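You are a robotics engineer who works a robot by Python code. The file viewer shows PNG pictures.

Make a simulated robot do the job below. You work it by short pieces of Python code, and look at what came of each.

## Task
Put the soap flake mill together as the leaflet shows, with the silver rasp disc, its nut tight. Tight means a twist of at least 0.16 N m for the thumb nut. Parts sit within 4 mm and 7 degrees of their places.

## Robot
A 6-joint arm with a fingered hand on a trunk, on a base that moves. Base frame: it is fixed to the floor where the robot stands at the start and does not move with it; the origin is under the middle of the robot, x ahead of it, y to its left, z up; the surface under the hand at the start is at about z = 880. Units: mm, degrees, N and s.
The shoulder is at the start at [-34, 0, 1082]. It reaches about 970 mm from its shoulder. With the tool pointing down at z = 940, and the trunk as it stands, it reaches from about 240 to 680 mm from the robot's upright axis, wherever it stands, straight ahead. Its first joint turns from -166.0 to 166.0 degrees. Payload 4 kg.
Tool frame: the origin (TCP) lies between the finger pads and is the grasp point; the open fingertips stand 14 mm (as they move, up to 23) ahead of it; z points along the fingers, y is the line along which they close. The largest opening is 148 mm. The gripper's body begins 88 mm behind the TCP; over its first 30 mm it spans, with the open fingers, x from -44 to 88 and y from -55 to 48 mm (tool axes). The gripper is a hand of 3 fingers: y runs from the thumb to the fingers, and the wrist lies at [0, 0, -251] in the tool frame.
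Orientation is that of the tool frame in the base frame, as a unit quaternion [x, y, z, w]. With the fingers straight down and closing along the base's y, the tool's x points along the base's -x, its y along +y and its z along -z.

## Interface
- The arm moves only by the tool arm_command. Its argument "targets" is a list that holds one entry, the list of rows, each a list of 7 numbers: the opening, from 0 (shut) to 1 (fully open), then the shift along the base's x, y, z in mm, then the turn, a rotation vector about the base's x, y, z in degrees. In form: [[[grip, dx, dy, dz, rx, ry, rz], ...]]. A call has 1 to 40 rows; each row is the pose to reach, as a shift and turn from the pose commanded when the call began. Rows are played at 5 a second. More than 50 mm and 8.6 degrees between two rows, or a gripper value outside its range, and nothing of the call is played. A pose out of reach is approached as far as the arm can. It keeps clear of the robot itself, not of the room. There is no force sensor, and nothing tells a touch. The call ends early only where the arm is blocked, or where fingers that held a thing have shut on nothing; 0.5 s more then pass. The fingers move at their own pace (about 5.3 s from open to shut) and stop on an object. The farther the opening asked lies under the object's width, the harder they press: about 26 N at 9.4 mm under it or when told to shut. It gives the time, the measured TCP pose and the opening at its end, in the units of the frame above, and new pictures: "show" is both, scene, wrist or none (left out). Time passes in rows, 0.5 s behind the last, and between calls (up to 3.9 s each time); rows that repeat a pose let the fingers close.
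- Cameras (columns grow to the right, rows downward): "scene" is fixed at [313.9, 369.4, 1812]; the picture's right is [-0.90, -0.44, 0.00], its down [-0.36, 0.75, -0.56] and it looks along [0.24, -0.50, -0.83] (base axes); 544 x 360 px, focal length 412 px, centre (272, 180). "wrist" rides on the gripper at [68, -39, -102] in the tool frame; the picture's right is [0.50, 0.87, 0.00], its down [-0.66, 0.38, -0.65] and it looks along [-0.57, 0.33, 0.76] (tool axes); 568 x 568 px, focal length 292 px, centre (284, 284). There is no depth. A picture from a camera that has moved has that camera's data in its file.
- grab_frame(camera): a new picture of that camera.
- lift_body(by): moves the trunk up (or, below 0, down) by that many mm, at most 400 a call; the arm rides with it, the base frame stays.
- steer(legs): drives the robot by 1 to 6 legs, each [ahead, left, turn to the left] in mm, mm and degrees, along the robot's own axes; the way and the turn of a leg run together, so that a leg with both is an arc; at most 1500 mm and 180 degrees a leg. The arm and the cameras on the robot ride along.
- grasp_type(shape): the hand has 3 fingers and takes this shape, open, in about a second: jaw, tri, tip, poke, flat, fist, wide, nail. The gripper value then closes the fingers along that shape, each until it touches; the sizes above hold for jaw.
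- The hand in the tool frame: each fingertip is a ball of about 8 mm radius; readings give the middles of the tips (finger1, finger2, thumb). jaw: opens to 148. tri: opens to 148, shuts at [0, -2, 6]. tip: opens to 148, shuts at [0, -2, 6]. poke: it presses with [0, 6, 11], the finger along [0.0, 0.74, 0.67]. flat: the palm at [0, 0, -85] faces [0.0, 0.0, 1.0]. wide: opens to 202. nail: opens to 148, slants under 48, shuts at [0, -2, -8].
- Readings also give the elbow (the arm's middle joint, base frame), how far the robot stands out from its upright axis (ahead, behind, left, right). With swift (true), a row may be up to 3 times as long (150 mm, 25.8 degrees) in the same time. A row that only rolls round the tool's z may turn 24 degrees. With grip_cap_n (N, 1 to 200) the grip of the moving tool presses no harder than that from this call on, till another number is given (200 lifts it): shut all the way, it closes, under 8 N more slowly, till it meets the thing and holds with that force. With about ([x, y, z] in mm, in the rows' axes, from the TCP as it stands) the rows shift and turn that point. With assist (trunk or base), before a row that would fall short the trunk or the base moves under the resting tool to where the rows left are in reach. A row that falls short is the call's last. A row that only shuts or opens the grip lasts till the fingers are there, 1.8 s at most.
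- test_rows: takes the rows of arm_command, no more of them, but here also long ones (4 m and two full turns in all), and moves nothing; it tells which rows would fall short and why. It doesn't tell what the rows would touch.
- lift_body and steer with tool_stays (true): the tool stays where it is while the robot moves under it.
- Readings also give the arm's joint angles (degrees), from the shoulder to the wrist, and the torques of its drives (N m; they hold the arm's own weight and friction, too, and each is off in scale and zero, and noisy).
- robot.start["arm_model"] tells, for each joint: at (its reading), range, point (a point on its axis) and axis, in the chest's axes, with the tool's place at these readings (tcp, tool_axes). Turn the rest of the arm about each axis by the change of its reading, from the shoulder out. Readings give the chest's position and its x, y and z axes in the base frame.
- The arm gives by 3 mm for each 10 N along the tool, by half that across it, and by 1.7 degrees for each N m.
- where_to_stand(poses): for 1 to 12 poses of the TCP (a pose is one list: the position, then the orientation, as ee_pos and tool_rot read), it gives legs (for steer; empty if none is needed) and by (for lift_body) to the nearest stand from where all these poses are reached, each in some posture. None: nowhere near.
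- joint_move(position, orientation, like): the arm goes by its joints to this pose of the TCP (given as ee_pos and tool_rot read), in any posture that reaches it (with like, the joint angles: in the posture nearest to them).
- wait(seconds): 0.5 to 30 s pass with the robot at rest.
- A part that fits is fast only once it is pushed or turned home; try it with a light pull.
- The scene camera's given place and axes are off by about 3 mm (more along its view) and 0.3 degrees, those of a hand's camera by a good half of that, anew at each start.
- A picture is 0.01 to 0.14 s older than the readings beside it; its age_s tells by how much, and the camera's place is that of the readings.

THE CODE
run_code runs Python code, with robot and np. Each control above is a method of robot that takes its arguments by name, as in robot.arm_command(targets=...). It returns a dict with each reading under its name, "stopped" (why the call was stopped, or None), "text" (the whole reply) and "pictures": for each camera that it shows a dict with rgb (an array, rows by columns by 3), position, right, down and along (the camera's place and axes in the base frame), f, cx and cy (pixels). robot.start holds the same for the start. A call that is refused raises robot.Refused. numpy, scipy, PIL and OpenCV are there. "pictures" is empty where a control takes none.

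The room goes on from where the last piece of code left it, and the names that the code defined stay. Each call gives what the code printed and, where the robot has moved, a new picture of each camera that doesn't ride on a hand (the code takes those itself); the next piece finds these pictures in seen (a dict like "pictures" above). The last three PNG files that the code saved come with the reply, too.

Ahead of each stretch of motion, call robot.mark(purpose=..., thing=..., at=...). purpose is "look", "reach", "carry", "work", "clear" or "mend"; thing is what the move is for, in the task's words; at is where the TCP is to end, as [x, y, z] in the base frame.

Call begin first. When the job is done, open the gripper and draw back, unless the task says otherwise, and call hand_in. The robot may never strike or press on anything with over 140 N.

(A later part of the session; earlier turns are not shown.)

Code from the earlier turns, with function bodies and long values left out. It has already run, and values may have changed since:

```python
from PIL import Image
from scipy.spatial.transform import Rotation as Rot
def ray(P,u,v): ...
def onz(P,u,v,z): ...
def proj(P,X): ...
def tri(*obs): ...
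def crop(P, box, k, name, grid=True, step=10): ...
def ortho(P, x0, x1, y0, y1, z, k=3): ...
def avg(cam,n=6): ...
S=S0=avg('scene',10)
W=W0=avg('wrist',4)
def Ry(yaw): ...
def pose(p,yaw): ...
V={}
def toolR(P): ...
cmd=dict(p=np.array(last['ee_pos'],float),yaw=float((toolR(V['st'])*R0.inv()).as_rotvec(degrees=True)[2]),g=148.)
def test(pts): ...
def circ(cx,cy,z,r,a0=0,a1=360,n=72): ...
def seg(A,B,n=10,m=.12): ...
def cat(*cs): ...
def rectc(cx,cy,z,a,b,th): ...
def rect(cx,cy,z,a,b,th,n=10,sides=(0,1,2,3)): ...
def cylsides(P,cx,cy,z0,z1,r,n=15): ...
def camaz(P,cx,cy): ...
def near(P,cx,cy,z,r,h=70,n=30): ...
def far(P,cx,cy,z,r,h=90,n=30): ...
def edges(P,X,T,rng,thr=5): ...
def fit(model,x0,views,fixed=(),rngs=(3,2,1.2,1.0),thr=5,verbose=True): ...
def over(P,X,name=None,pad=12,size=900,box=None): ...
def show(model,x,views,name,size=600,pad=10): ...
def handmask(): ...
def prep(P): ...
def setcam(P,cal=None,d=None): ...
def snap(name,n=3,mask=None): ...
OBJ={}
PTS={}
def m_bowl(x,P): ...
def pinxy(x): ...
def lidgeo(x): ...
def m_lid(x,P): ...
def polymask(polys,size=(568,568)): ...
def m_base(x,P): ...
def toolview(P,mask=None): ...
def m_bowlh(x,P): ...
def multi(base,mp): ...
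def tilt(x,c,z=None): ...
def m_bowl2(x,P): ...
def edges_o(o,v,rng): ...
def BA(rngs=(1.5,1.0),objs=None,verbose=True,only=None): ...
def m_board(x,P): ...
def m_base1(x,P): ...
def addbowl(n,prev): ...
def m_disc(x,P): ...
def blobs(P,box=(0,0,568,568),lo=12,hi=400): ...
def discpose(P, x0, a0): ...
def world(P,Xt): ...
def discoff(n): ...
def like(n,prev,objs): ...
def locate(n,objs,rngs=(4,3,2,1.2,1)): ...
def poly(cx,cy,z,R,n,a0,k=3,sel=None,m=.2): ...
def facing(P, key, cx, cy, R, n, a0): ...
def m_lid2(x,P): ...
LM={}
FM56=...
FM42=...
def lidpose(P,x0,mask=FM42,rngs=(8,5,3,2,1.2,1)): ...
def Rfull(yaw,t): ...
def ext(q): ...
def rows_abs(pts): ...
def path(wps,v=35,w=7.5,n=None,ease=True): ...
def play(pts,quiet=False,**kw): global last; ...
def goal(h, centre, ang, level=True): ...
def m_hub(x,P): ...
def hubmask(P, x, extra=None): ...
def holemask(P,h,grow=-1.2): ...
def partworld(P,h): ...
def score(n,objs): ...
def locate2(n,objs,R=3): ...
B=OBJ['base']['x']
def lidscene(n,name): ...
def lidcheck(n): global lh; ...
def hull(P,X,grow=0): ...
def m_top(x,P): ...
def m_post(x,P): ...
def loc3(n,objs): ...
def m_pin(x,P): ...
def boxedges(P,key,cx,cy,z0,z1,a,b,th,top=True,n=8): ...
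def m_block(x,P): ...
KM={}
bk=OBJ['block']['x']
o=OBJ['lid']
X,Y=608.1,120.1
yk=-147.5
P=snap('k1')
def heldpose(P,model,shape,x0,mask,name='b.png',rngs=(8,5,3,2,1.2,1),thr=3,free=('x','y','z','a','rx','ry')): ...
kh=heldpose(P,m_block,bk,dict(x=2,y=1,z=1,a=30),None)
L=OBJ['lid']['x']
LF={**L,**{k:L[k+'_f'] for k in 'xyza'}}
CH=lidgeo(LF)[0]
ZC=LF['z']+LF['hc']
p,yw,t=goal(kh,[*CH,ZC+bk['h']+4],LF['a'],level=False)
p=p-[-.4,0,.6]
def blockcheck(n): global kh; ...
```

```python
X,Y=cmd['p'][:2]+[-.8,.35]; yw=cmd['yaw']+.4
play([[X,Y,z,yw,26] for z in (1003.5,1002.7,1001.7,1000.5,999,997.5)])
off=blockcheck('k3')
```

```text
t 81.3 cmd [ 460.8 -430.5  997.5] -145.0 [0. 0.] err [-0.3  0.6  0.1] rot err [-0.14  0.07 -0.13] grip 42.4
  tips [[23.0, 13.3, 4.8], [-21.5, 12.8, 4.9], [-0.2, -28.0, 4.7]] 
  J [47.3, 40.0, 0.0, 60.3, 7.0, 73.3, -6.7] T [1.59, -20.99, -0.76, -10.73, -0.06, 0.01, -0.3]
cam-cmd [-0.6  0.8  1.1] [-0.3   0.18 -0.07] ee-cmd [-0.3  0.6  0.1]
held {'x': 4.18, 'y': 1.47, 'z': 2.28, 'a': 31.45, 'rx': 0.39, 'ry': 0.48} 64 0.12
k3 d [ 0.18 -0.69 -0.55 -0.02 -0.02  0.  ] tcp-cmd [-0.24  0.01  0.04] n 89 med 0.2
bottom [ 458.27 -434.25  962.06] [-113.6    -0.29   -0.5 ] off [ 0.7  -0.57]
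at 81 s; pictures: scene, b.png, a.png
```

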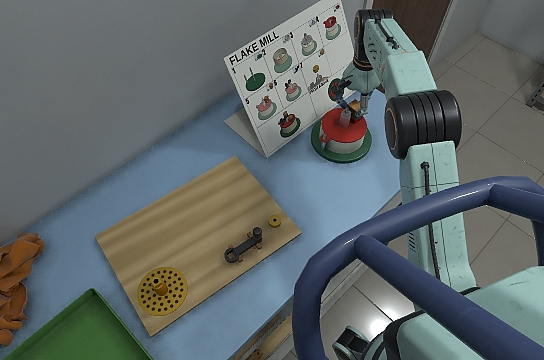

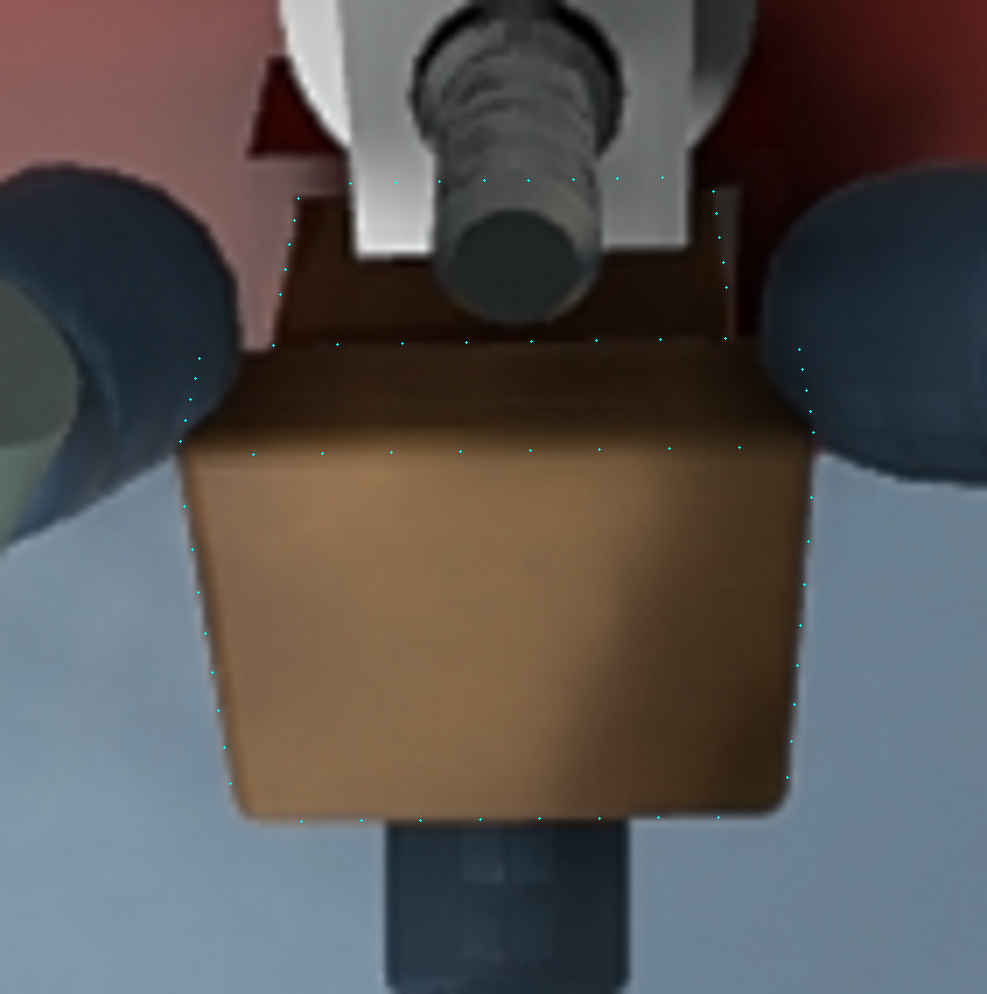

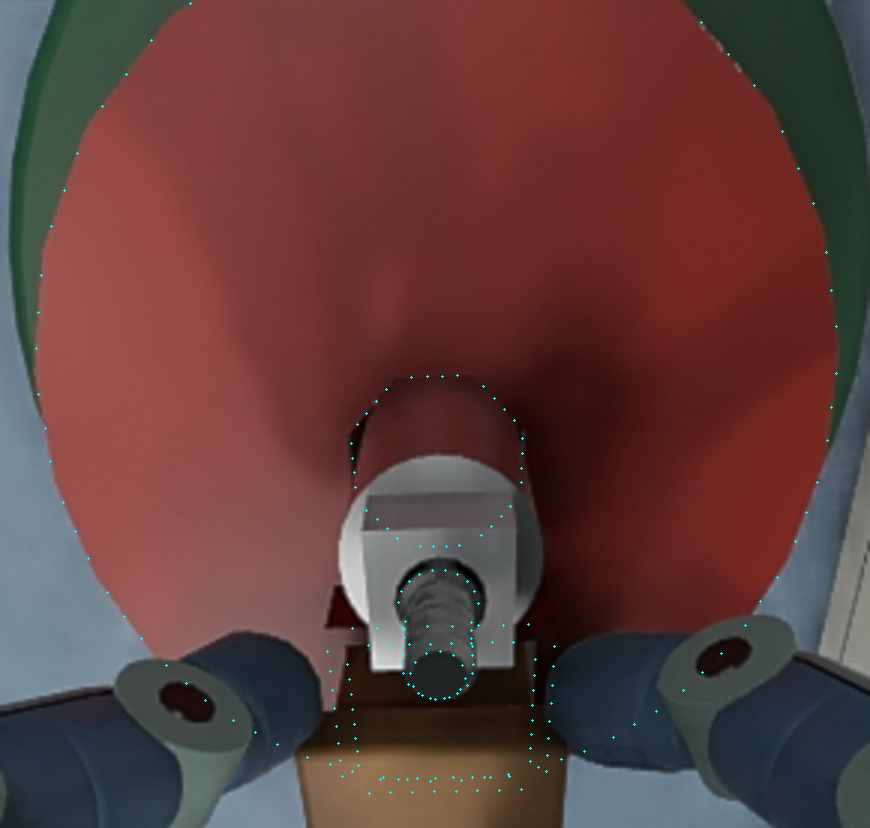

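```python
X,Y=cmd['p'][:2]+[.5,-.4]
play([[X,Y,z,yw,26] for z in (995,990,984,979,976,974.3)])
P=snap('k4'); crop(avg('scene',3),(305,95,380,165),12,'c.png',grid=False)
def m_crank(x,P):
    cx,cy,z,a=x['x'],x['y'],x['z'],x['a']; u=np.array([np.cos(np.radians(a)),np.sin(np.radians(a))]); w=np.array([-u[1],u[0]]); C=np.array([cx,cy]); K=C+u*x['L']
    side=P.setdefault('_face',{}).setdefault('cs',float((P['position'][:2]-C)@w))
    az=P['_face'].setdefault('caz',(camaz(P,cx,cy)-a)%360)
    X,T=circ(cx,cy,z,x['R'],a+40,a+320,40); rel=np.linspace(40,320,40); nr=np.cos(np.radians(rel-az))>.3
    c=[(X,T),(X[nr]-[0,0,x['t']],T[nr]),rect(cx,cy,z,x['s'],x['s'],a,8)]
    for sg in (1,-1):
        A_,B_=C+u*18+w*sg*x['w']/2,C+u*(x['L']-10)+w*sg*x['w']/2; c.append(seg([*A_,z],[*B_,z],14,0))
        if side*sg>x['w']/2+3: c.append(seg([*A_,z-x['t']],[*B_,z-x['t']],14,0))
    c+=[cylsides(P,*K,z+5,z+x['hk']-4,x['rk'],8),far(P,*K,z+x['hk']-1,x['rk']-1,70,10)]
    return tilt(x,cat(*c))
c0=tri((S0,231.5,254.5),(W0,363.3,379.2))[0]; k0=tri((S0,257.4,231),(W0,352,376))[0]; print(c0,k0)
ck=fit(m_crank,dict(x=c0[0],y=c0[1],z=912,a=-117.3,L=76,R=17,t=12,s=19,w=16,hk=33,rk=10),['s0','w0','st'],fixed=('t',),rngs=(2,1.5,1.2,1))
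show(m_crank,ck,['s0','w0','st','k0'],'a.png')
for uv in [(304.7,330.5),(319.6,330.5),(320,339.3),(304.7,339.3),(253,375),(314,375),(314,381),(253.5,381)]:
    X_=onz(V['k1'],*uv,899.7)[:2]-[ck['x'],ck['y']]; print(Rot.from_euler('z',117.3,degrees=True).apply([*X_,0])[:2].round(1),end=' ')
```

```text
t 82.8 cmd [ 461.3 -430.9  974.3] -145.0 [0. 0.] err [-0.5 -0.   1. ] rot err [-0.14  0.07 -0.13] grip 42.4
  tips [[23.0, 13.3, 4.8], [-21.5, 12.8, 4.9], [-0.2, -28.0, 4.7]] 
  J [47.0, 41.0, 0.0, 62.1, 7.1, 70.5, -6.7] T [1.18, -20.78, -0.7, -8.93, -0.01, 0.16, -0.25]
cam-cmd [-0.3  0.4  1. ] [-0.22  0.21 -0.13] ee-cmd [-0.5 -0.   1. ]
[574.6  63.7 912.2] [539.7  -4.2 943.7]
{'x': 574.66, 'y': 63.55, 'z': 913.42, 'a': -117.17, 'L': 76.32, 'R': 16.92, 't': 12, 's': 17.85, 'w': 17.99, 'hk': 34.72, 'rk': 9.87} [(160, 0.13), (135, 0.14), (137, 0.14)]
[ 9.9 18.7] [10.  28.8] [19.5 29.8] [19.5 19.1] [ 65.2 -20.6] [65.3 28.6] [74.3 29.2] [ 74.2 -20.8]
at 83 s; pictures: scene, c.png, a.png
```

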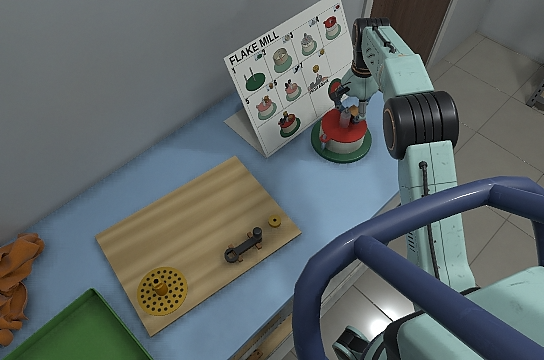

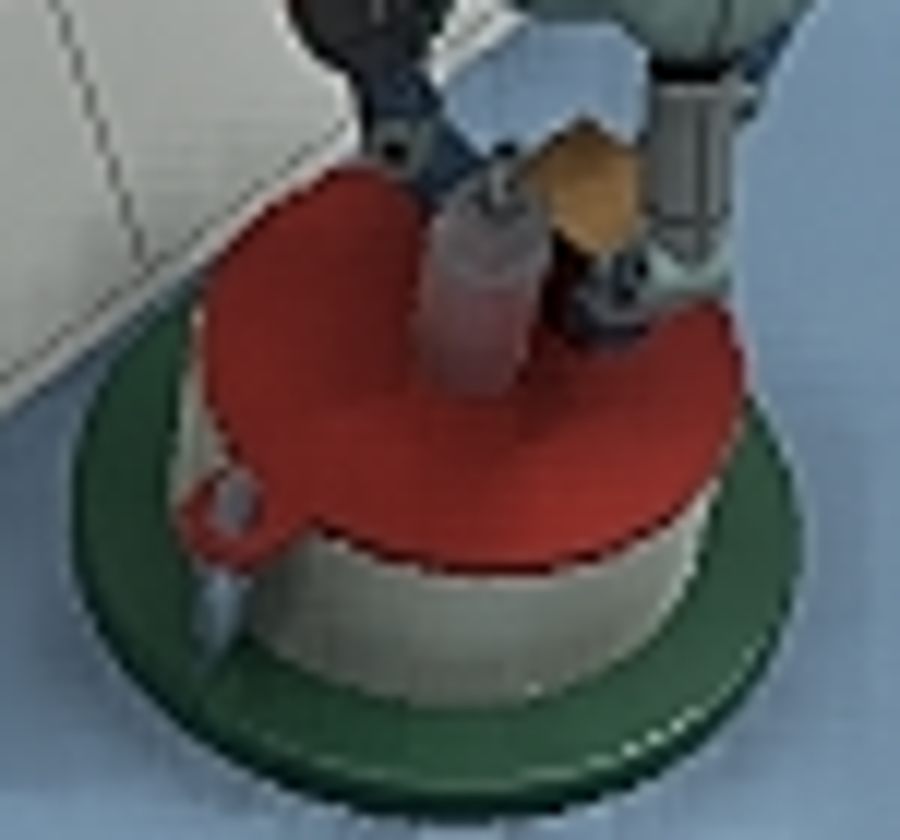

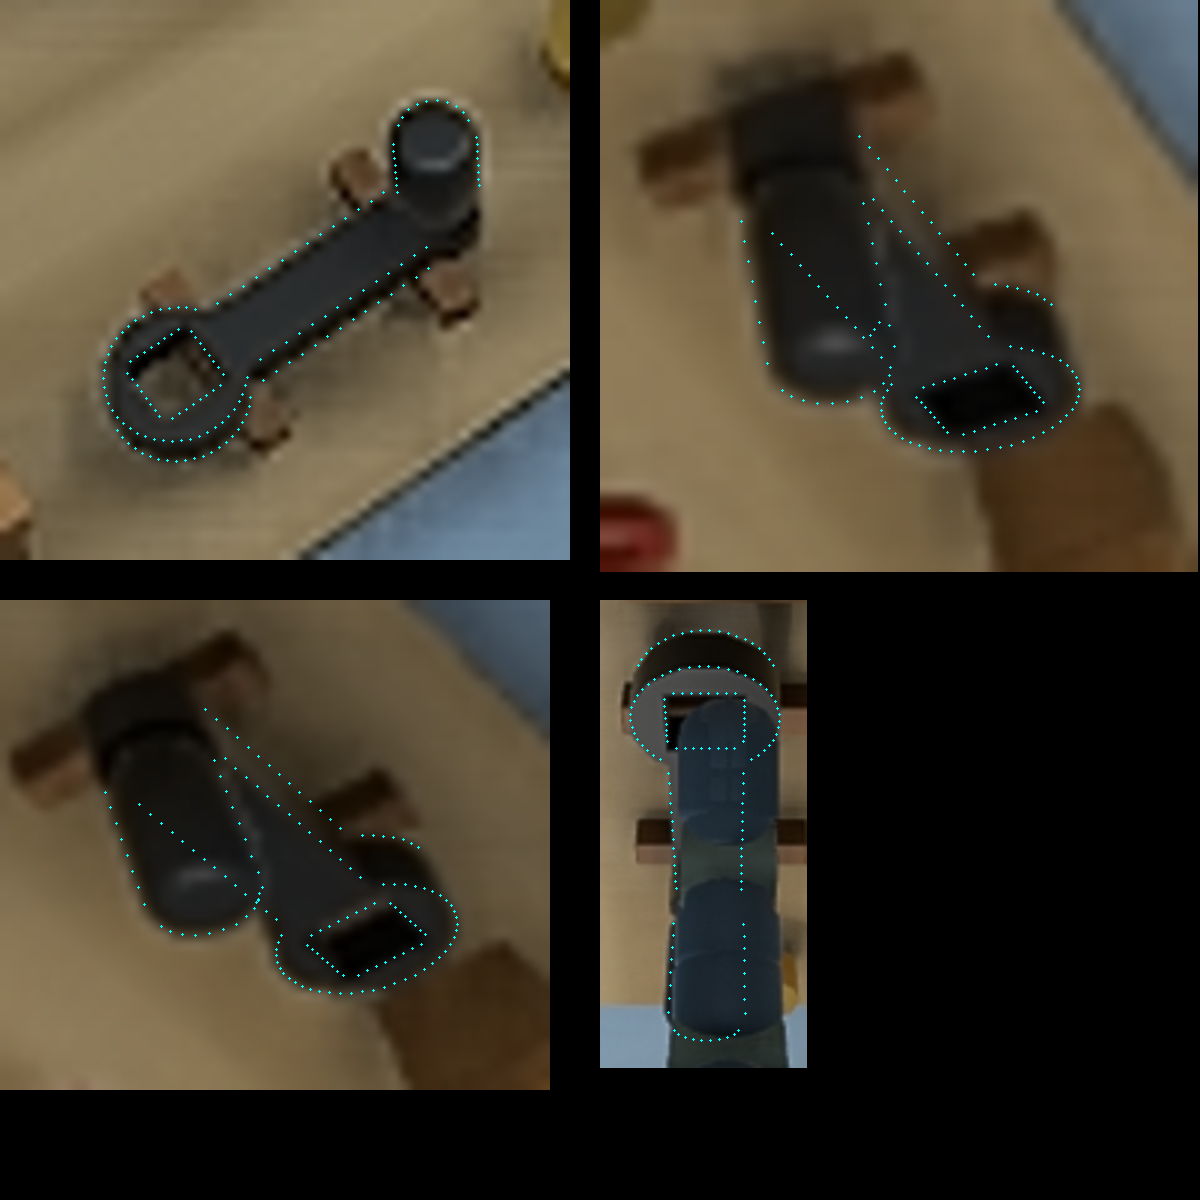

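```python
X,Y=cmd['p'][:2]
robot.mark(purpose='clear',thing='pusher',at=[463,-425,1040])
play([[X,Y,975,yw,45],[X,Y,975.5,yw,52],[X,Y,975.5,yw,56],[X,Y,977,yw,56],[X,Y,986,yw,56],[X,Y,1005,yw,56],[X,Y,1026,yw,56],[X+2,Y+6,1040,yw,56]])
P=snap('r4'); crop(P,(140,0,430,290),4,'a.png',step=20)
def U(a): return np.array([np.cos(np.radians(a)),np.sin(np.radians(a))])
G=np.array([ck['x'],ck['y']])+42*U(-117.3)+9.3*U(-27.3); yc=-117.3
robot.mark(purpose='reach',thing='crank',at=[560,24,911])
play(path([[505,-240,1036,-132,50],[G[0]-3,G[1]-14,990,yc,46],[*G,965,yc,46],[*G,932,yc,46]],v=40))
P=snap('q0'); crop(P,(0,0,568,568),2,'b.png',step=40)
```

```text
t 85.3 cmd [ 463.3 -424.9 1040. ] -145.0 [0. 0.] err [-0.1 -2.   0.5] rot err [-0.14  0.07 -0.13] grip 56.2
  tips [[31.0, 18.6, 6.0], [-31.0, 18.0, 5.8], [0.2, -35.8, 6.1]] 
  J [47.4, 38.3, 0.0, 56.2, 6.8, 79.1, -6.0] T [1.42, -20.78, -0.88, -10.5, -0.05, 0.1, -0.26]
cam-cmd [-0.9 -2.1  1. ] [-0.3   0.26 -0.15] ee-cmd [-0.1 -2.   0.5]
t 88.7 cmd [563.7  22.  932. ] -117.3 [0. 0.] err [-1.8  0.4 -1.2] rot err [ 0.16 -0.04  0.23] grip 46.5
  tips [[27.5, 16.0, 5.9], [-27.1, 15.4, 5.9], [0.0, -31.0, 7.0]] 
  J [-1.4, 14.6, 0.0, 112.9, -0.2, 43.2, 15.8] T [-0.38, -13.82, -0.79, -7.72, 0.02, -0.02, -0.3]
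cam-cmd [-0.  0. -0.] [-0.12 -0.09  0.19] ee-cmd [-1.8  0.4 -1.2]
at 89 s; pictures: scene, a.png, b.png
```

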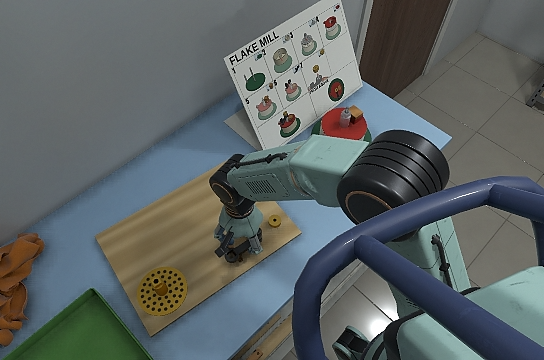

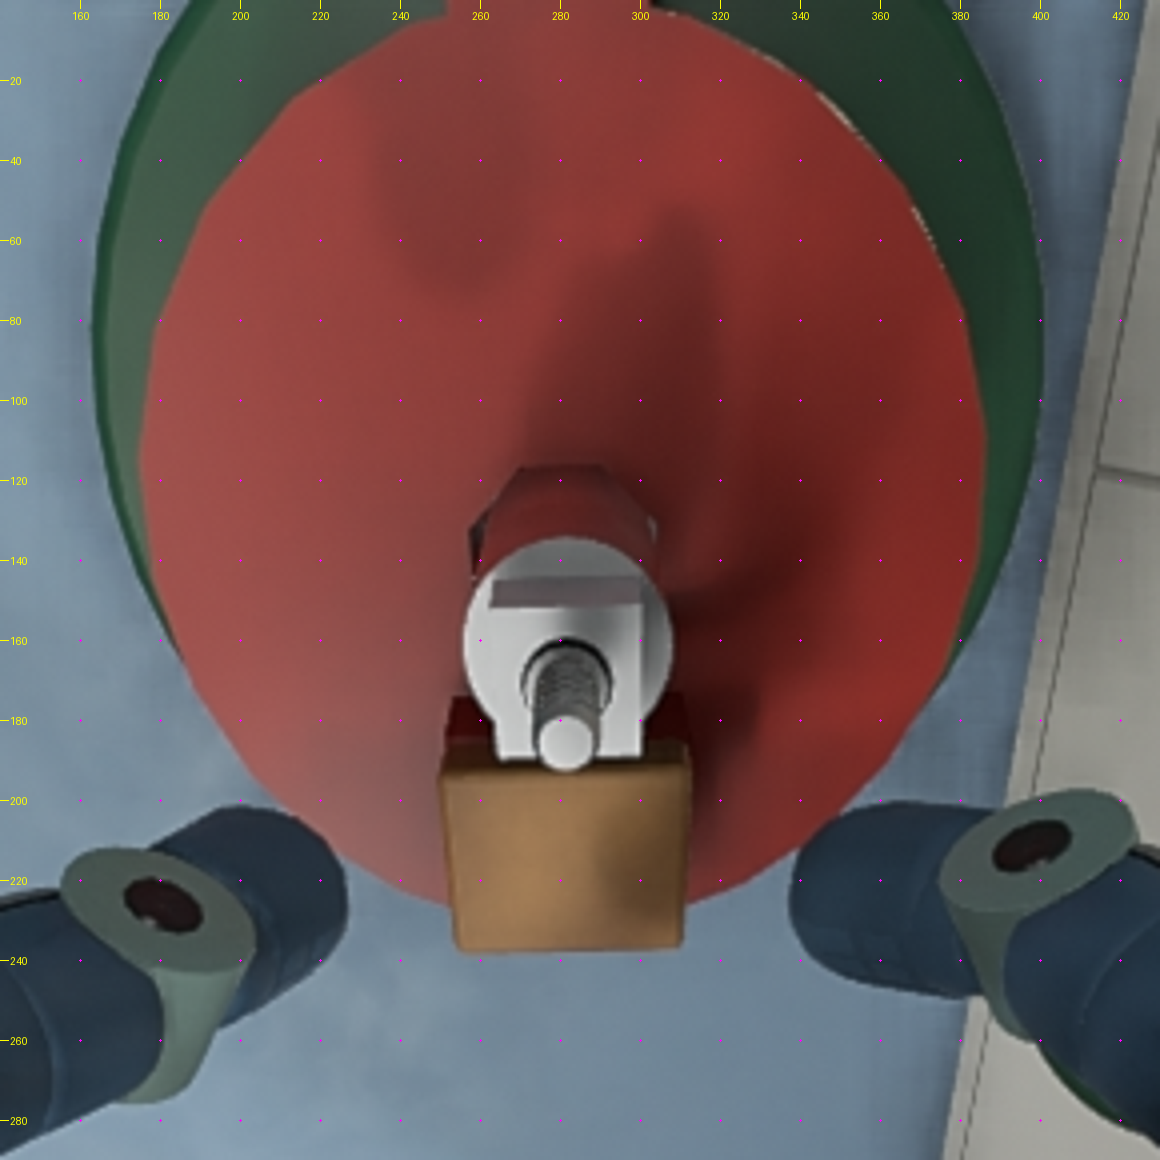

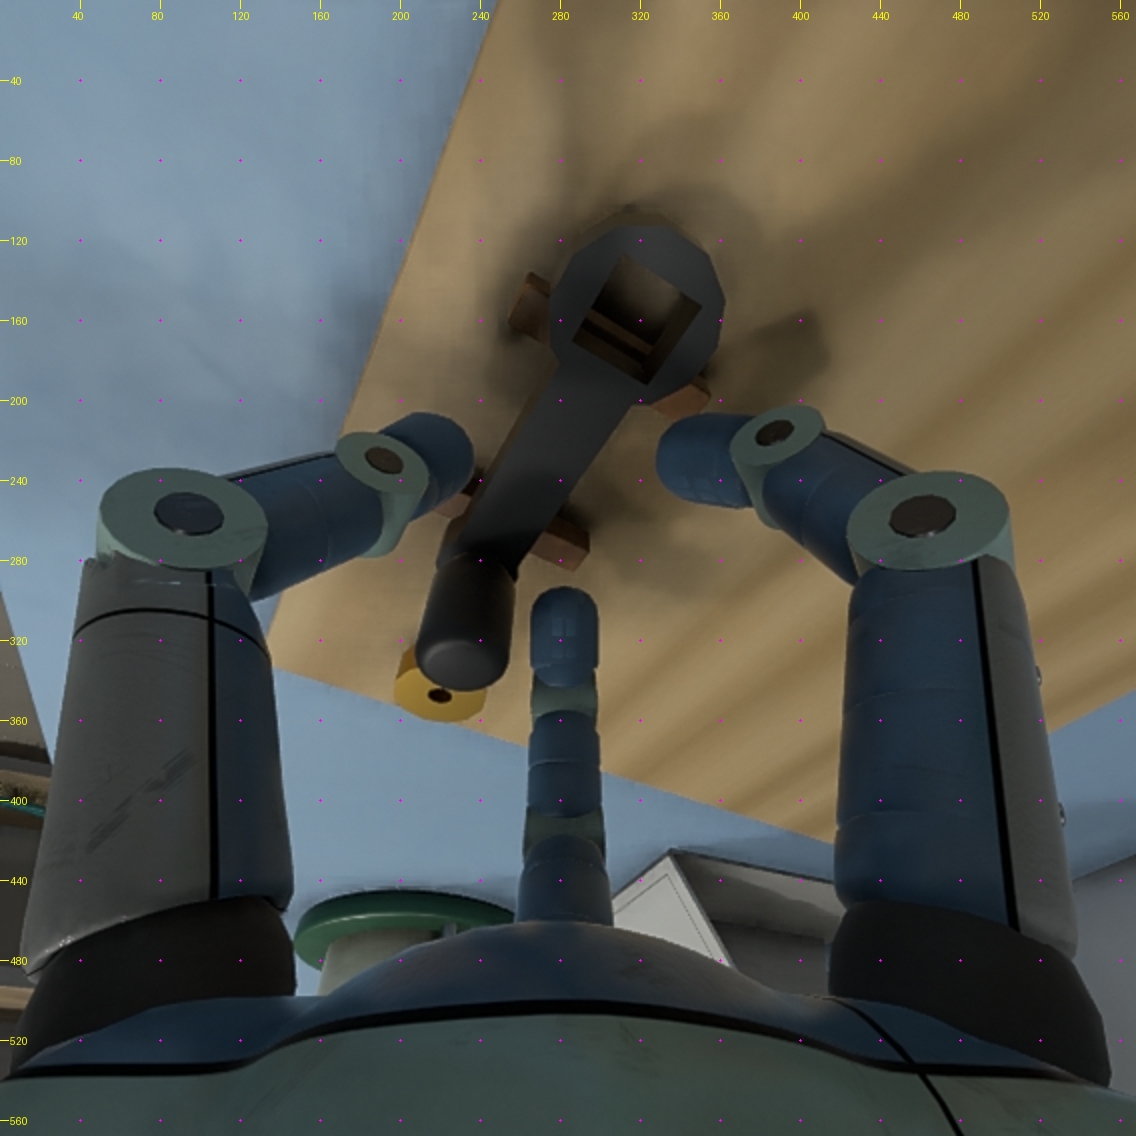

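```python
def bright(P,g=.55):
    Q=dict(P); Q['rgb']=(255*(P['rgb']/255.)**g).astype('u1'); Q.pop('_f',None); return Q
P=V['q0']
crop(bright(P),(190,90,380,370),4,'a.png')
for uv in [(312,127),(351,152.5),(323.5,192.5),(285.7,169.5)]: print(onz(P,*uv,913.4).round(1))
o=Image.new('RGB',(1400,1200))
o.paste(crop(bright(V['st']),(372,305,428,352),12,None),(0,0)); o.paste(crop(bright(V['w0']),(330,348,380,390),13,None),(700,0)); o.paste(crop(bright(V['k0']),(240,270,320,335),8,None),(0,600)); o.paste(crop(bright(V['d2']),(520,300,568,370),8,None),(700,600)); o.save('b.png')
```

```text
[570.9  74.8 913.4]
[587.1  66.7 913.4]
[578.7  50.1 913.4]
[562.1  58.9 913.4]
at 89 s; pictures: a.png, b.png
```

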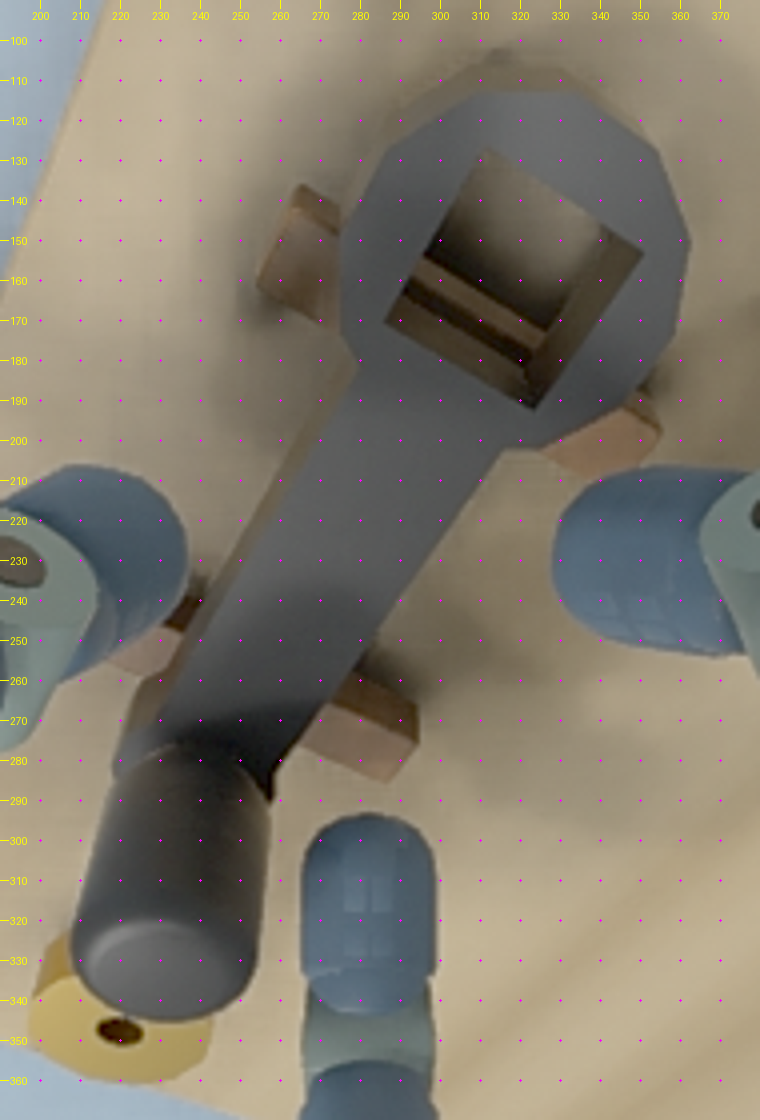

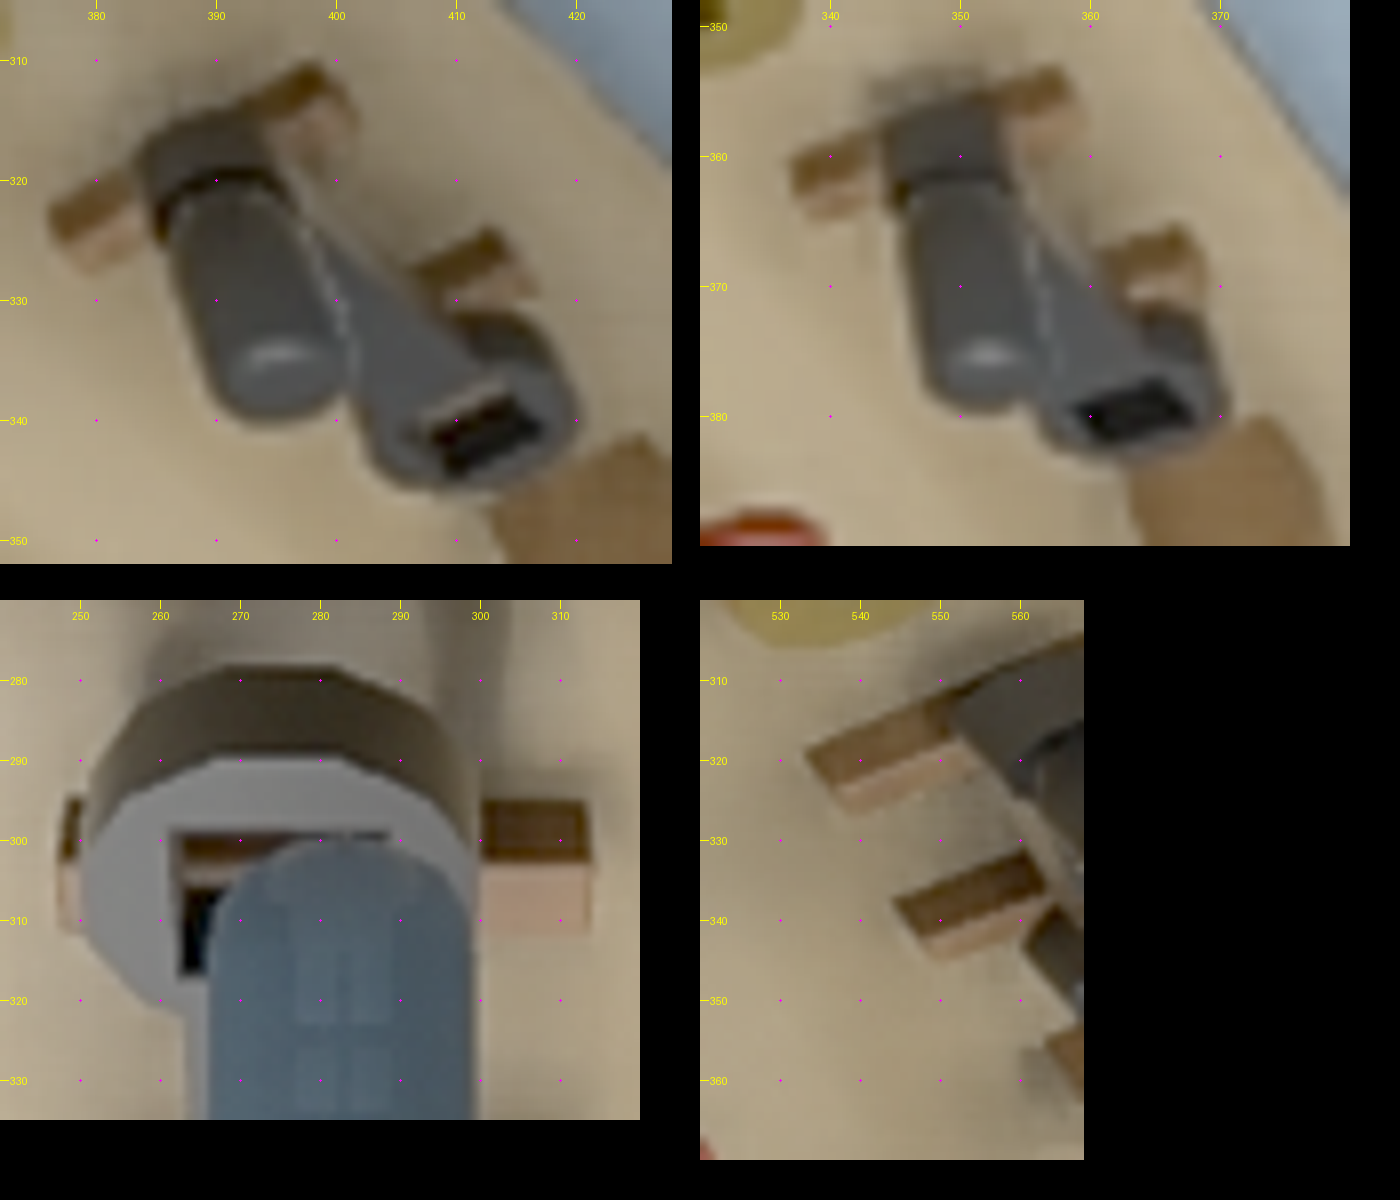

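```python
def m_crank(x,P):
    cx,cy,z,a=x['x'],x['y'],x['z'],x['a']; u=U(a); w=U(a+90); C=np.array([cx,cy]); K=C+u*x['L']
    side=P.setdefault('_face',{}).setdefault('cs',float((P['position'][:2]-C)@w))
    f=facing(P,'c12',cx,cy,x['R'],12,a+15)
    c=[poly(cx,cy,z,x['R'],12,a+15,4,range(1,10)),rect(cx,cy,z,x['s'],x['s'],a,8)]
    s=[i for i in range(1,10) if f[i]]
    if s: c.append(poly(cx,cy,z-x['t'],x['R'],12,a+15,4,s))
    for sg in (1,-1):
        A_,B_=C+u*18+w*sg*x['w']/2,C+u*(x['L']-10)+w*sg*x['w']/2; c.append(seg([*A_,z],[*B_,z],14,0))
        if 3<side*sg-x['w']/2 and np.linalg.norm(P['position'][:2]-C)<150: c.append(seg([*A_,z-x['t']],[*B_,z-x['t']],14,0))
    c+=[cylsides(P,*K,z+5,z+x['hk']-4,x['rk'],8),far(P,*K,z+x['hk']-1,x['rk']-.7,60,10)]
    return tilt(x,cat(*c))
FM46=polymask([[(0,230),(165,212),(210,202),(240,218),(238,245),(200,284),(135,302),(150,460),(0,500)],[(568,230),(415,198),(340,203),(324,226),(340,256),(428,296),(412,460),(568,500)],[(262,290),(303,290),(310,470),(255,470)],[(0,460),(568,460),(568,568),(0,568)]])
for n,P in V.items(): P['name']=n; P.get('_face',{}).pop('cs',None)
V['q0']['mask']=FM46; ck.update(x=574.7,y=62.6,s=18.5,R=17.3,w=18)
ck2=fit(m_crank,ck,['q0'],fixed=('z','L'),rngs=(3,2,1.2,1),thr=2.5); V['q0'].pop('mask')
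QM={}; OBJ['crank']=dict(m=multi(m_crank,QM),x=ck2,views=['s0','w0','st','k0','q0'],masks={'q0':FM46,'k0':FM56},thr=2.5)
OBJ['board']['views'].append('q0'); OBJ['board']['masks']['q0']=FM46
PTS['nut']['obs'].update(q0=(220,347.6),d2=(540.3,296.8))
BA(rngs=(2,1.5,1.2,1),only=['crank']); ck=OBJ['crank']['x']; print(PTS['nut']['X'])
o=Image.new('RGB',(1400,1100)); o.paste(over(bright(V['q0']),m_crank(ck,V['q0'])[0],size=1100),(0,0)); o.paste(over(bright(V['k0']),m_crank(ck,V['k0'])[0],size=1000),(750,0)); o.save('a.png')
P=V['q0']; print('ring in tool',P['R'].T@(np.array([ck['x'],ck['y'],ck['z']])-P['tcp']))
```

```text
{'x': 574.7, 'y': 62.49, 'z': 913.42, 'a': -117.1, 'L': 76.32, 'R': 17.63, 't': 11.96, 's': 18.75, 'w': 18.35, 'hk': 32.39, 'rk': 10.94} [(149, 0.13)]
base/l3:22:0.35 base/l4:22:0.29 board/r2:37:0.40 disc/s0:107:0.25 block/s0:84:0.25 bc2/st:2:1.16 silver/st:2:0.69 
wrist [ 0.21  0.02  0.8  -0.15 -0.04 -0.15] sd [0.17 0.17 1.32 0.03 0.03 0.03] scene [ 0.09  2.05  5.89  0.27 -0.08  0.23]
l3 [-0.6   0.26 -0.04  0.01  0.01  0.01] [-0.62  0.02  1.3 ]
l4 [ 0.13 -0.27  0.18 -0.01  0.01 -0.01] [-0.22  0.05  0.25]
r3 [ 0.27 -0.28  0.25 -0.01 -0.02 -0.  ] [-1.27  0.45  1.76]
k0 [ 0.46 -0.46 -0.02 -0.01  0.   -0.01] [ 0.23 -1.32  0.43]
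q0 [-0.19  0.34 -0.27  0.01  0.01  0.01] [-1.09  0.57 -0.89]
crank {'x': 574.4, 'y': 63.0, 'z': 913.64, 'a': -117.36, 'L': 74.71, 'R': 17.57, 't': 11.71, 's': 18.65, 'w': 18.04, 'hk': 33.35, 'rk': 10.76}
[523.93232647 -64.9273447  909.29839781]
ring in tool [41.40159614 -7.89920636 17.50180198]
at 89 s; pictures: a.png
```

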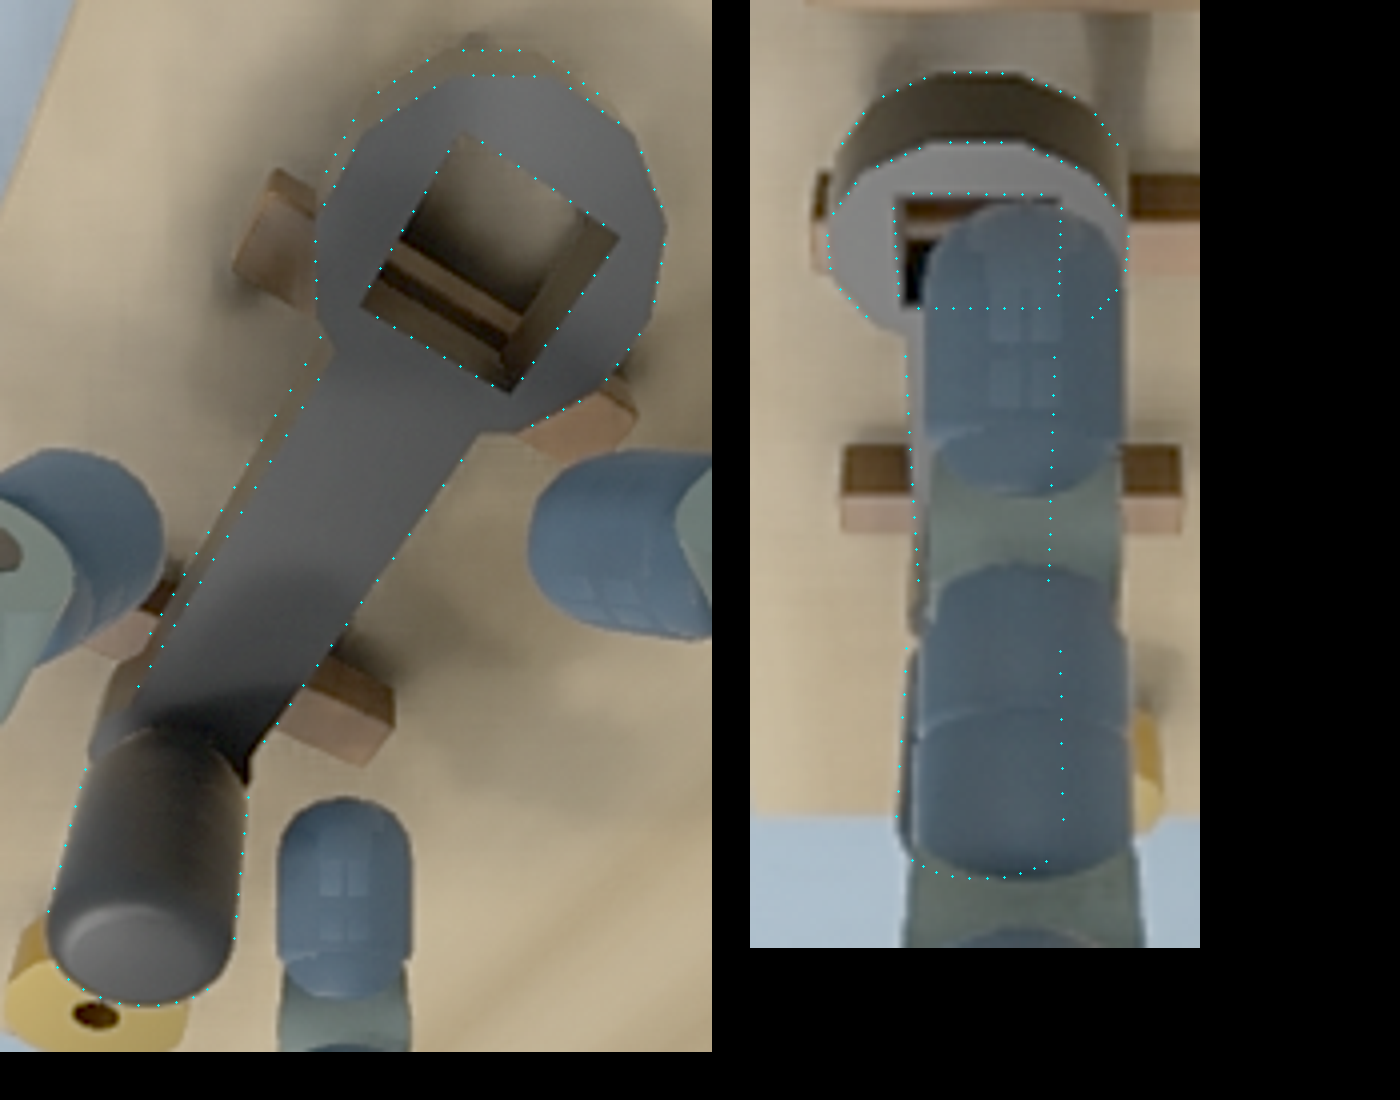

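```python
C=np.array([ck['x'],ck['y']]); e=np.array([-.5,.3])
G1=C+40.5*U(-117.3)+9.4*U(-27.3)-e; G2=C+40.2*U(-117.3)+5.8*U(-27.3)-e
play([[*G1,929,yc,46],[*G1,923,yc,45],[*G1,918,yc,42],[*(G1*.6+G2*.4),915.5,yc,38],[*(G1*.2+G2*.8),914.3,yc,34],[*G2,913.8,yc,31],[*G2,913.8,yc,10],[*G2,913.8,yc,10]],grip_cap_n=18)
P=snap('q1'); crop(bright(P,.7),(140,100,430,440),3,'a.png',step=20)
FM30=polymask([[(0,230),(185,228),(235,217),(265,232),(262,255),(215,295),(152,310),(152,460),(0,500)],[(568,230),(385,210),(315,217),(296,238),(310,268),(400,300),(405,460),(568,500)],[(260,285),(304,285),(310,470),(255,470)],[(0,460),(568,460),(568,568),(0,568)]])
qh=heldpose(P,m_crank,ck,dict(x=-40.2,y=-5.8,z=0,a=0),FM30,thr=2.5)
```

```text
t 91.4 cmd [561.6  24.3 913.8] -117.3 [0. 0.] err [-0.1 -0.6 -0.2] rot err [0.1  0.06 0.23] grip 26.9
  tips [[8.5, 8.4, 1.1], [-5.4, 8.2, 1.6], [-0.7, -19.9, 5.2]] 
  J [-1.6, 16.2, 0.0, 113.9, -0.3, 40.5, 16.1] T [-0.6, -14.39, -0.78, -7.91, -0.04, 0.04, -0.26]
cam-cmd [-0.7  0.1  1.2] [0.03 0.07 0.22] ee-cmd [-0.1 -0.6 -0.2]
held {'x': -40.13, 'y': -6.34, 'z': 2.16, 'a': -0.96, 'rx': 3.92, 'ry': 1.21} 117 0.12
at 91 s; pictures: scene, a.png, b.png
```

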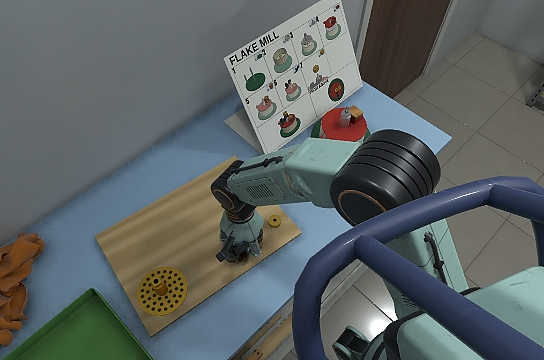

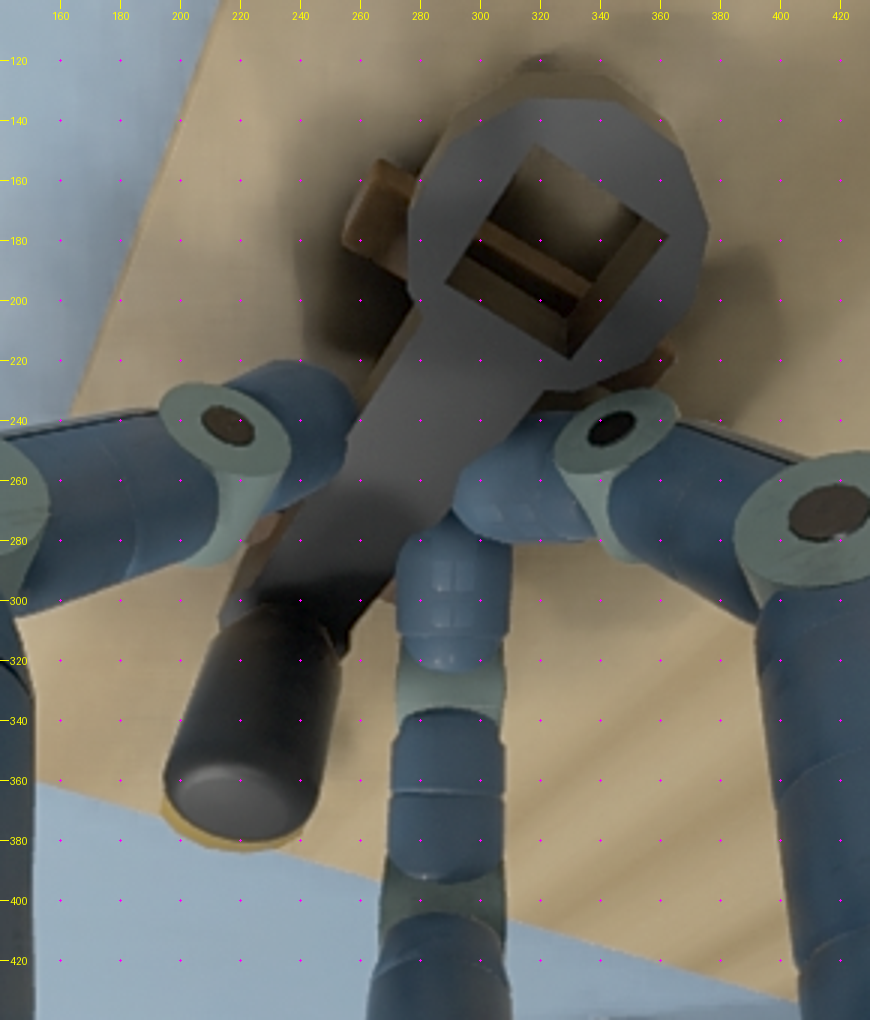

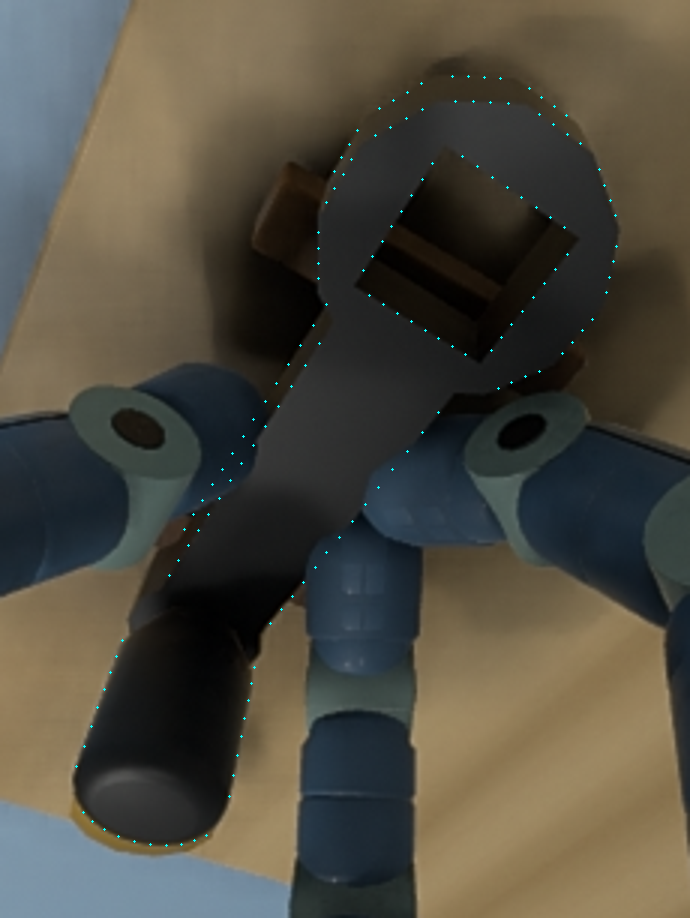

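```python
robot.mark(purpose='carry',thing='crank',at=[435,-391,996])
X,Y=cmd['p'][:2]
play([[X,Y,917,yc,10],[X,Y-1,925,yc,10],[X-2,Y-5,938,yc-1,10],[X-4,Y-13,950,yc-3,10]])
P=snap('q2'); qh=heldpose(P,m_crank,ck,qh,FM30,thr=2.5)
# the hub's square as it stands now
P=V['r4']; P['name']='r4'
OBJ['base']['masks']['r4']=~polymask([[(150,0),(200,0),(170,80),(172,140),(150,140)],[(365,0),(410,0),(410,140),(390,140),(392,80)]])
loc3('r4',['base','post'])
def m_sq(x,P): return cat(rect(x['x'],x['y'],x['z'],x['s'],x['s'],x['a'],14),near(P,x['x'],x['y'],x['z']-12,13.47,100,24))
H=OBJ['hub']['x']
for n in ('r3','r4'): sq=fit(m_sq,dict(x=B['x'],y=B['y']+.6,z=H['z']+H['h'],s=18,a=-23.6),[n],fixed=('z',),rngs=(2,1.5,1))
print(B['x'],B['y']); over('r4',np.vstack([m_sq(sq,P)[0],m_post(B,P)[0]]),'a.png')
x=fit(m_block,{**bk,'x':CH[0],'y':CH[1],'z':977.4,'a':-113.5},['r4'],fixed=('ca','cb','t','h','sa','sb'),rngs=(3,2,1))
```

```text
t 92.7 cmd [557.6  11.3 950. ] -120.3 [0. 0.] err [-1.8  0.4  1. ] rot err [ 0.16 -0.04  0.2 ] grip 25.9
  tips [[7.6, 7.2, 1.7], [-6.8, 7.4, 1.2], [0.0, -20.9, 4.9]] 
  J [0.2, 12.2, 0.0, 112.8, 0.2, 45.5, 16.9] T [-0.45, -13.77, -0.61, -8.67, -0.1, 0.04, -0.25]
cam-cmd [-0.1  1.4  1. ] [ 0.01 -0.13  0.3 ] ee-cmd [-1.8  0.4  1. ]
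held {'x': -39.7, 'y': -7.19, 'z': 3.27, 'a': -1.37, 'rx': 4.15, 'ry': 3.74} 116 0.12
r4 d [ 0.16  0.52 -0.   -0.01 -0.03  0.  ] tcp-cmd [-0.33 -1.56  0.76] n 77 med 0.13
{'x': 473.77, 'y': -401.88, 'z': 997.63, 's': 18.02, 'a': -23.48} [(72, 0.19)]
{'x': 473.73, 'y': -401.88, 'z': 997.63, 's': 18.12, 'a': -23.95} [(66, 0.19)]
473.6776021659855 -401.84029252231613
{'x': 458.68, 'y': -433.64, 'z': 978.37, 'a': -114.13, 'ca': 30.3, 'cb': 37.33, 't': 11.98, 'h': 37.8, 'sa': 25.78, 'sb': 29.98} [(54, 0.19)]
at 93 s; pictures: scene, b.png, a.png
```

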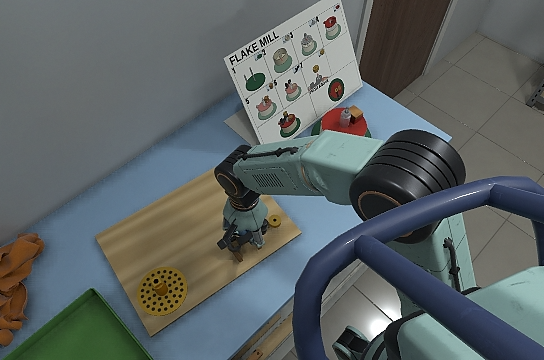

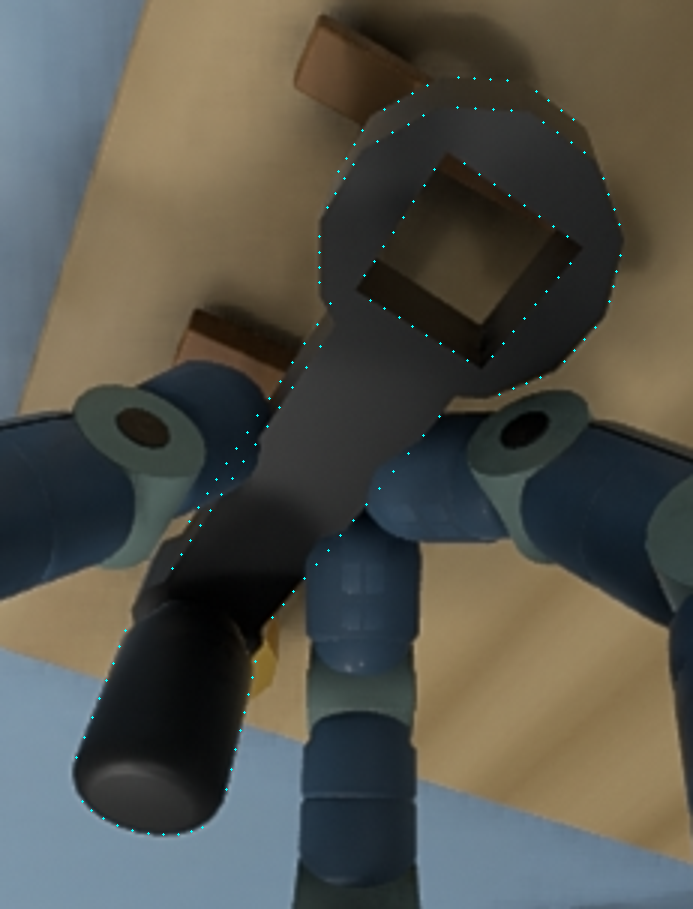

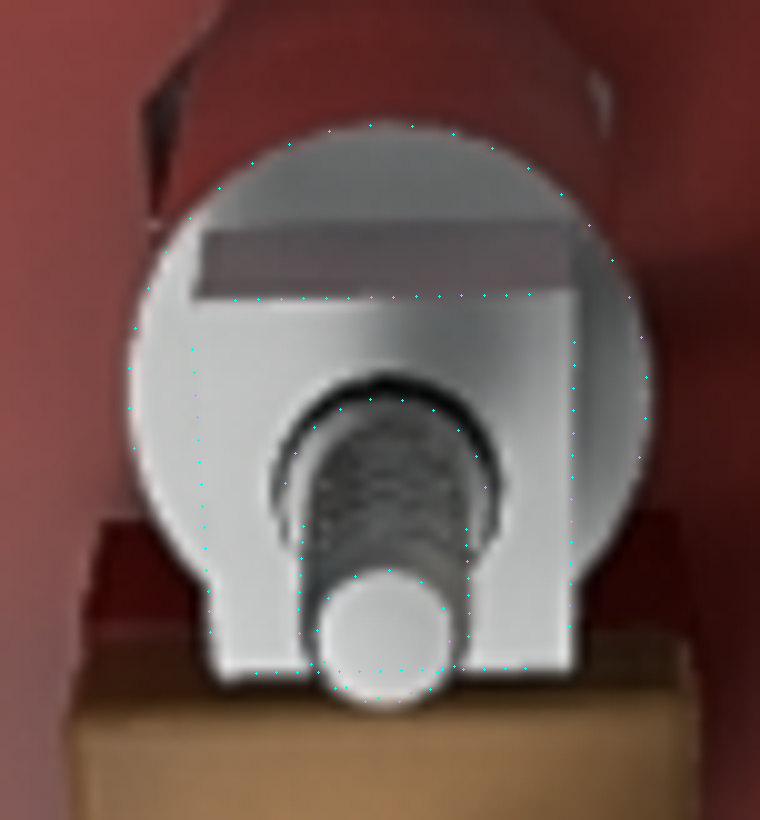

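```python
SQ=np.array([473.75,-401.88]); CA=-203.6
p,yw,t=goal(qh,[*SQ,1032],CA); p=p-[-.3,0,.5]; print(p,yw,t)
pts=path([[530,-90,1005,-140,10,*(t*.2)],[470,-290,1043,-183,10,*(t*.7)],[p[0]+1,p[1]+6,1041,yw,10,*t],[*p,yw,10,*t]],v=30,w=6.5)
test(pts); play(pts)
P=snap('q3'); qh=heldpose(P,m_crank,ck,qh,FM30,thr=2.5); crop(bright(P,.8),(100,0,480,400),3,'a.png',step=20)
```

```text
[ 434.5124146  -393.31186781 1030.31941016] -202.22602170751517 [5.25973716 1.89612834]
every row is in reach
fingertips at the last pose, as now bent (base frame): [[439.0, -403.0, 1027.0], [425.0, -397.0, 1029.0], [442.0, -374.0, 1027.0]]
t 96.5 cmd [ 434.5 -393.3 1030.3] -202.2 [5.3 1.9] err [-1.2 -0.8  0.1] rot err [-0.07  0.12  0.18] grip 25.9
  tips [[7.6, 7.2, 1.7], [-7.1, 7.6, 2.1], [0.0, -20.9, 4.9]] 
  J [48.5, 35.0, 0.0, 64.5, 7.8, 80.0, 49.0] T [1.04, -20.55, -0.79, -10.0, -0.07, 0.05, -0.27]
cam-cmd [-1.5 -0.2 -0. ] [5.23 2.18 0.07] ee-cmd [-1.2 -0.8  0.1]
held {'x': -39.72, 'y': -7.25, 'z': 2.36, 'a': -1.35, 'rx': 3.69, 'ry': 2.79} 118 0.12
at 97 s; pictures: scene, b.png, a.png
```

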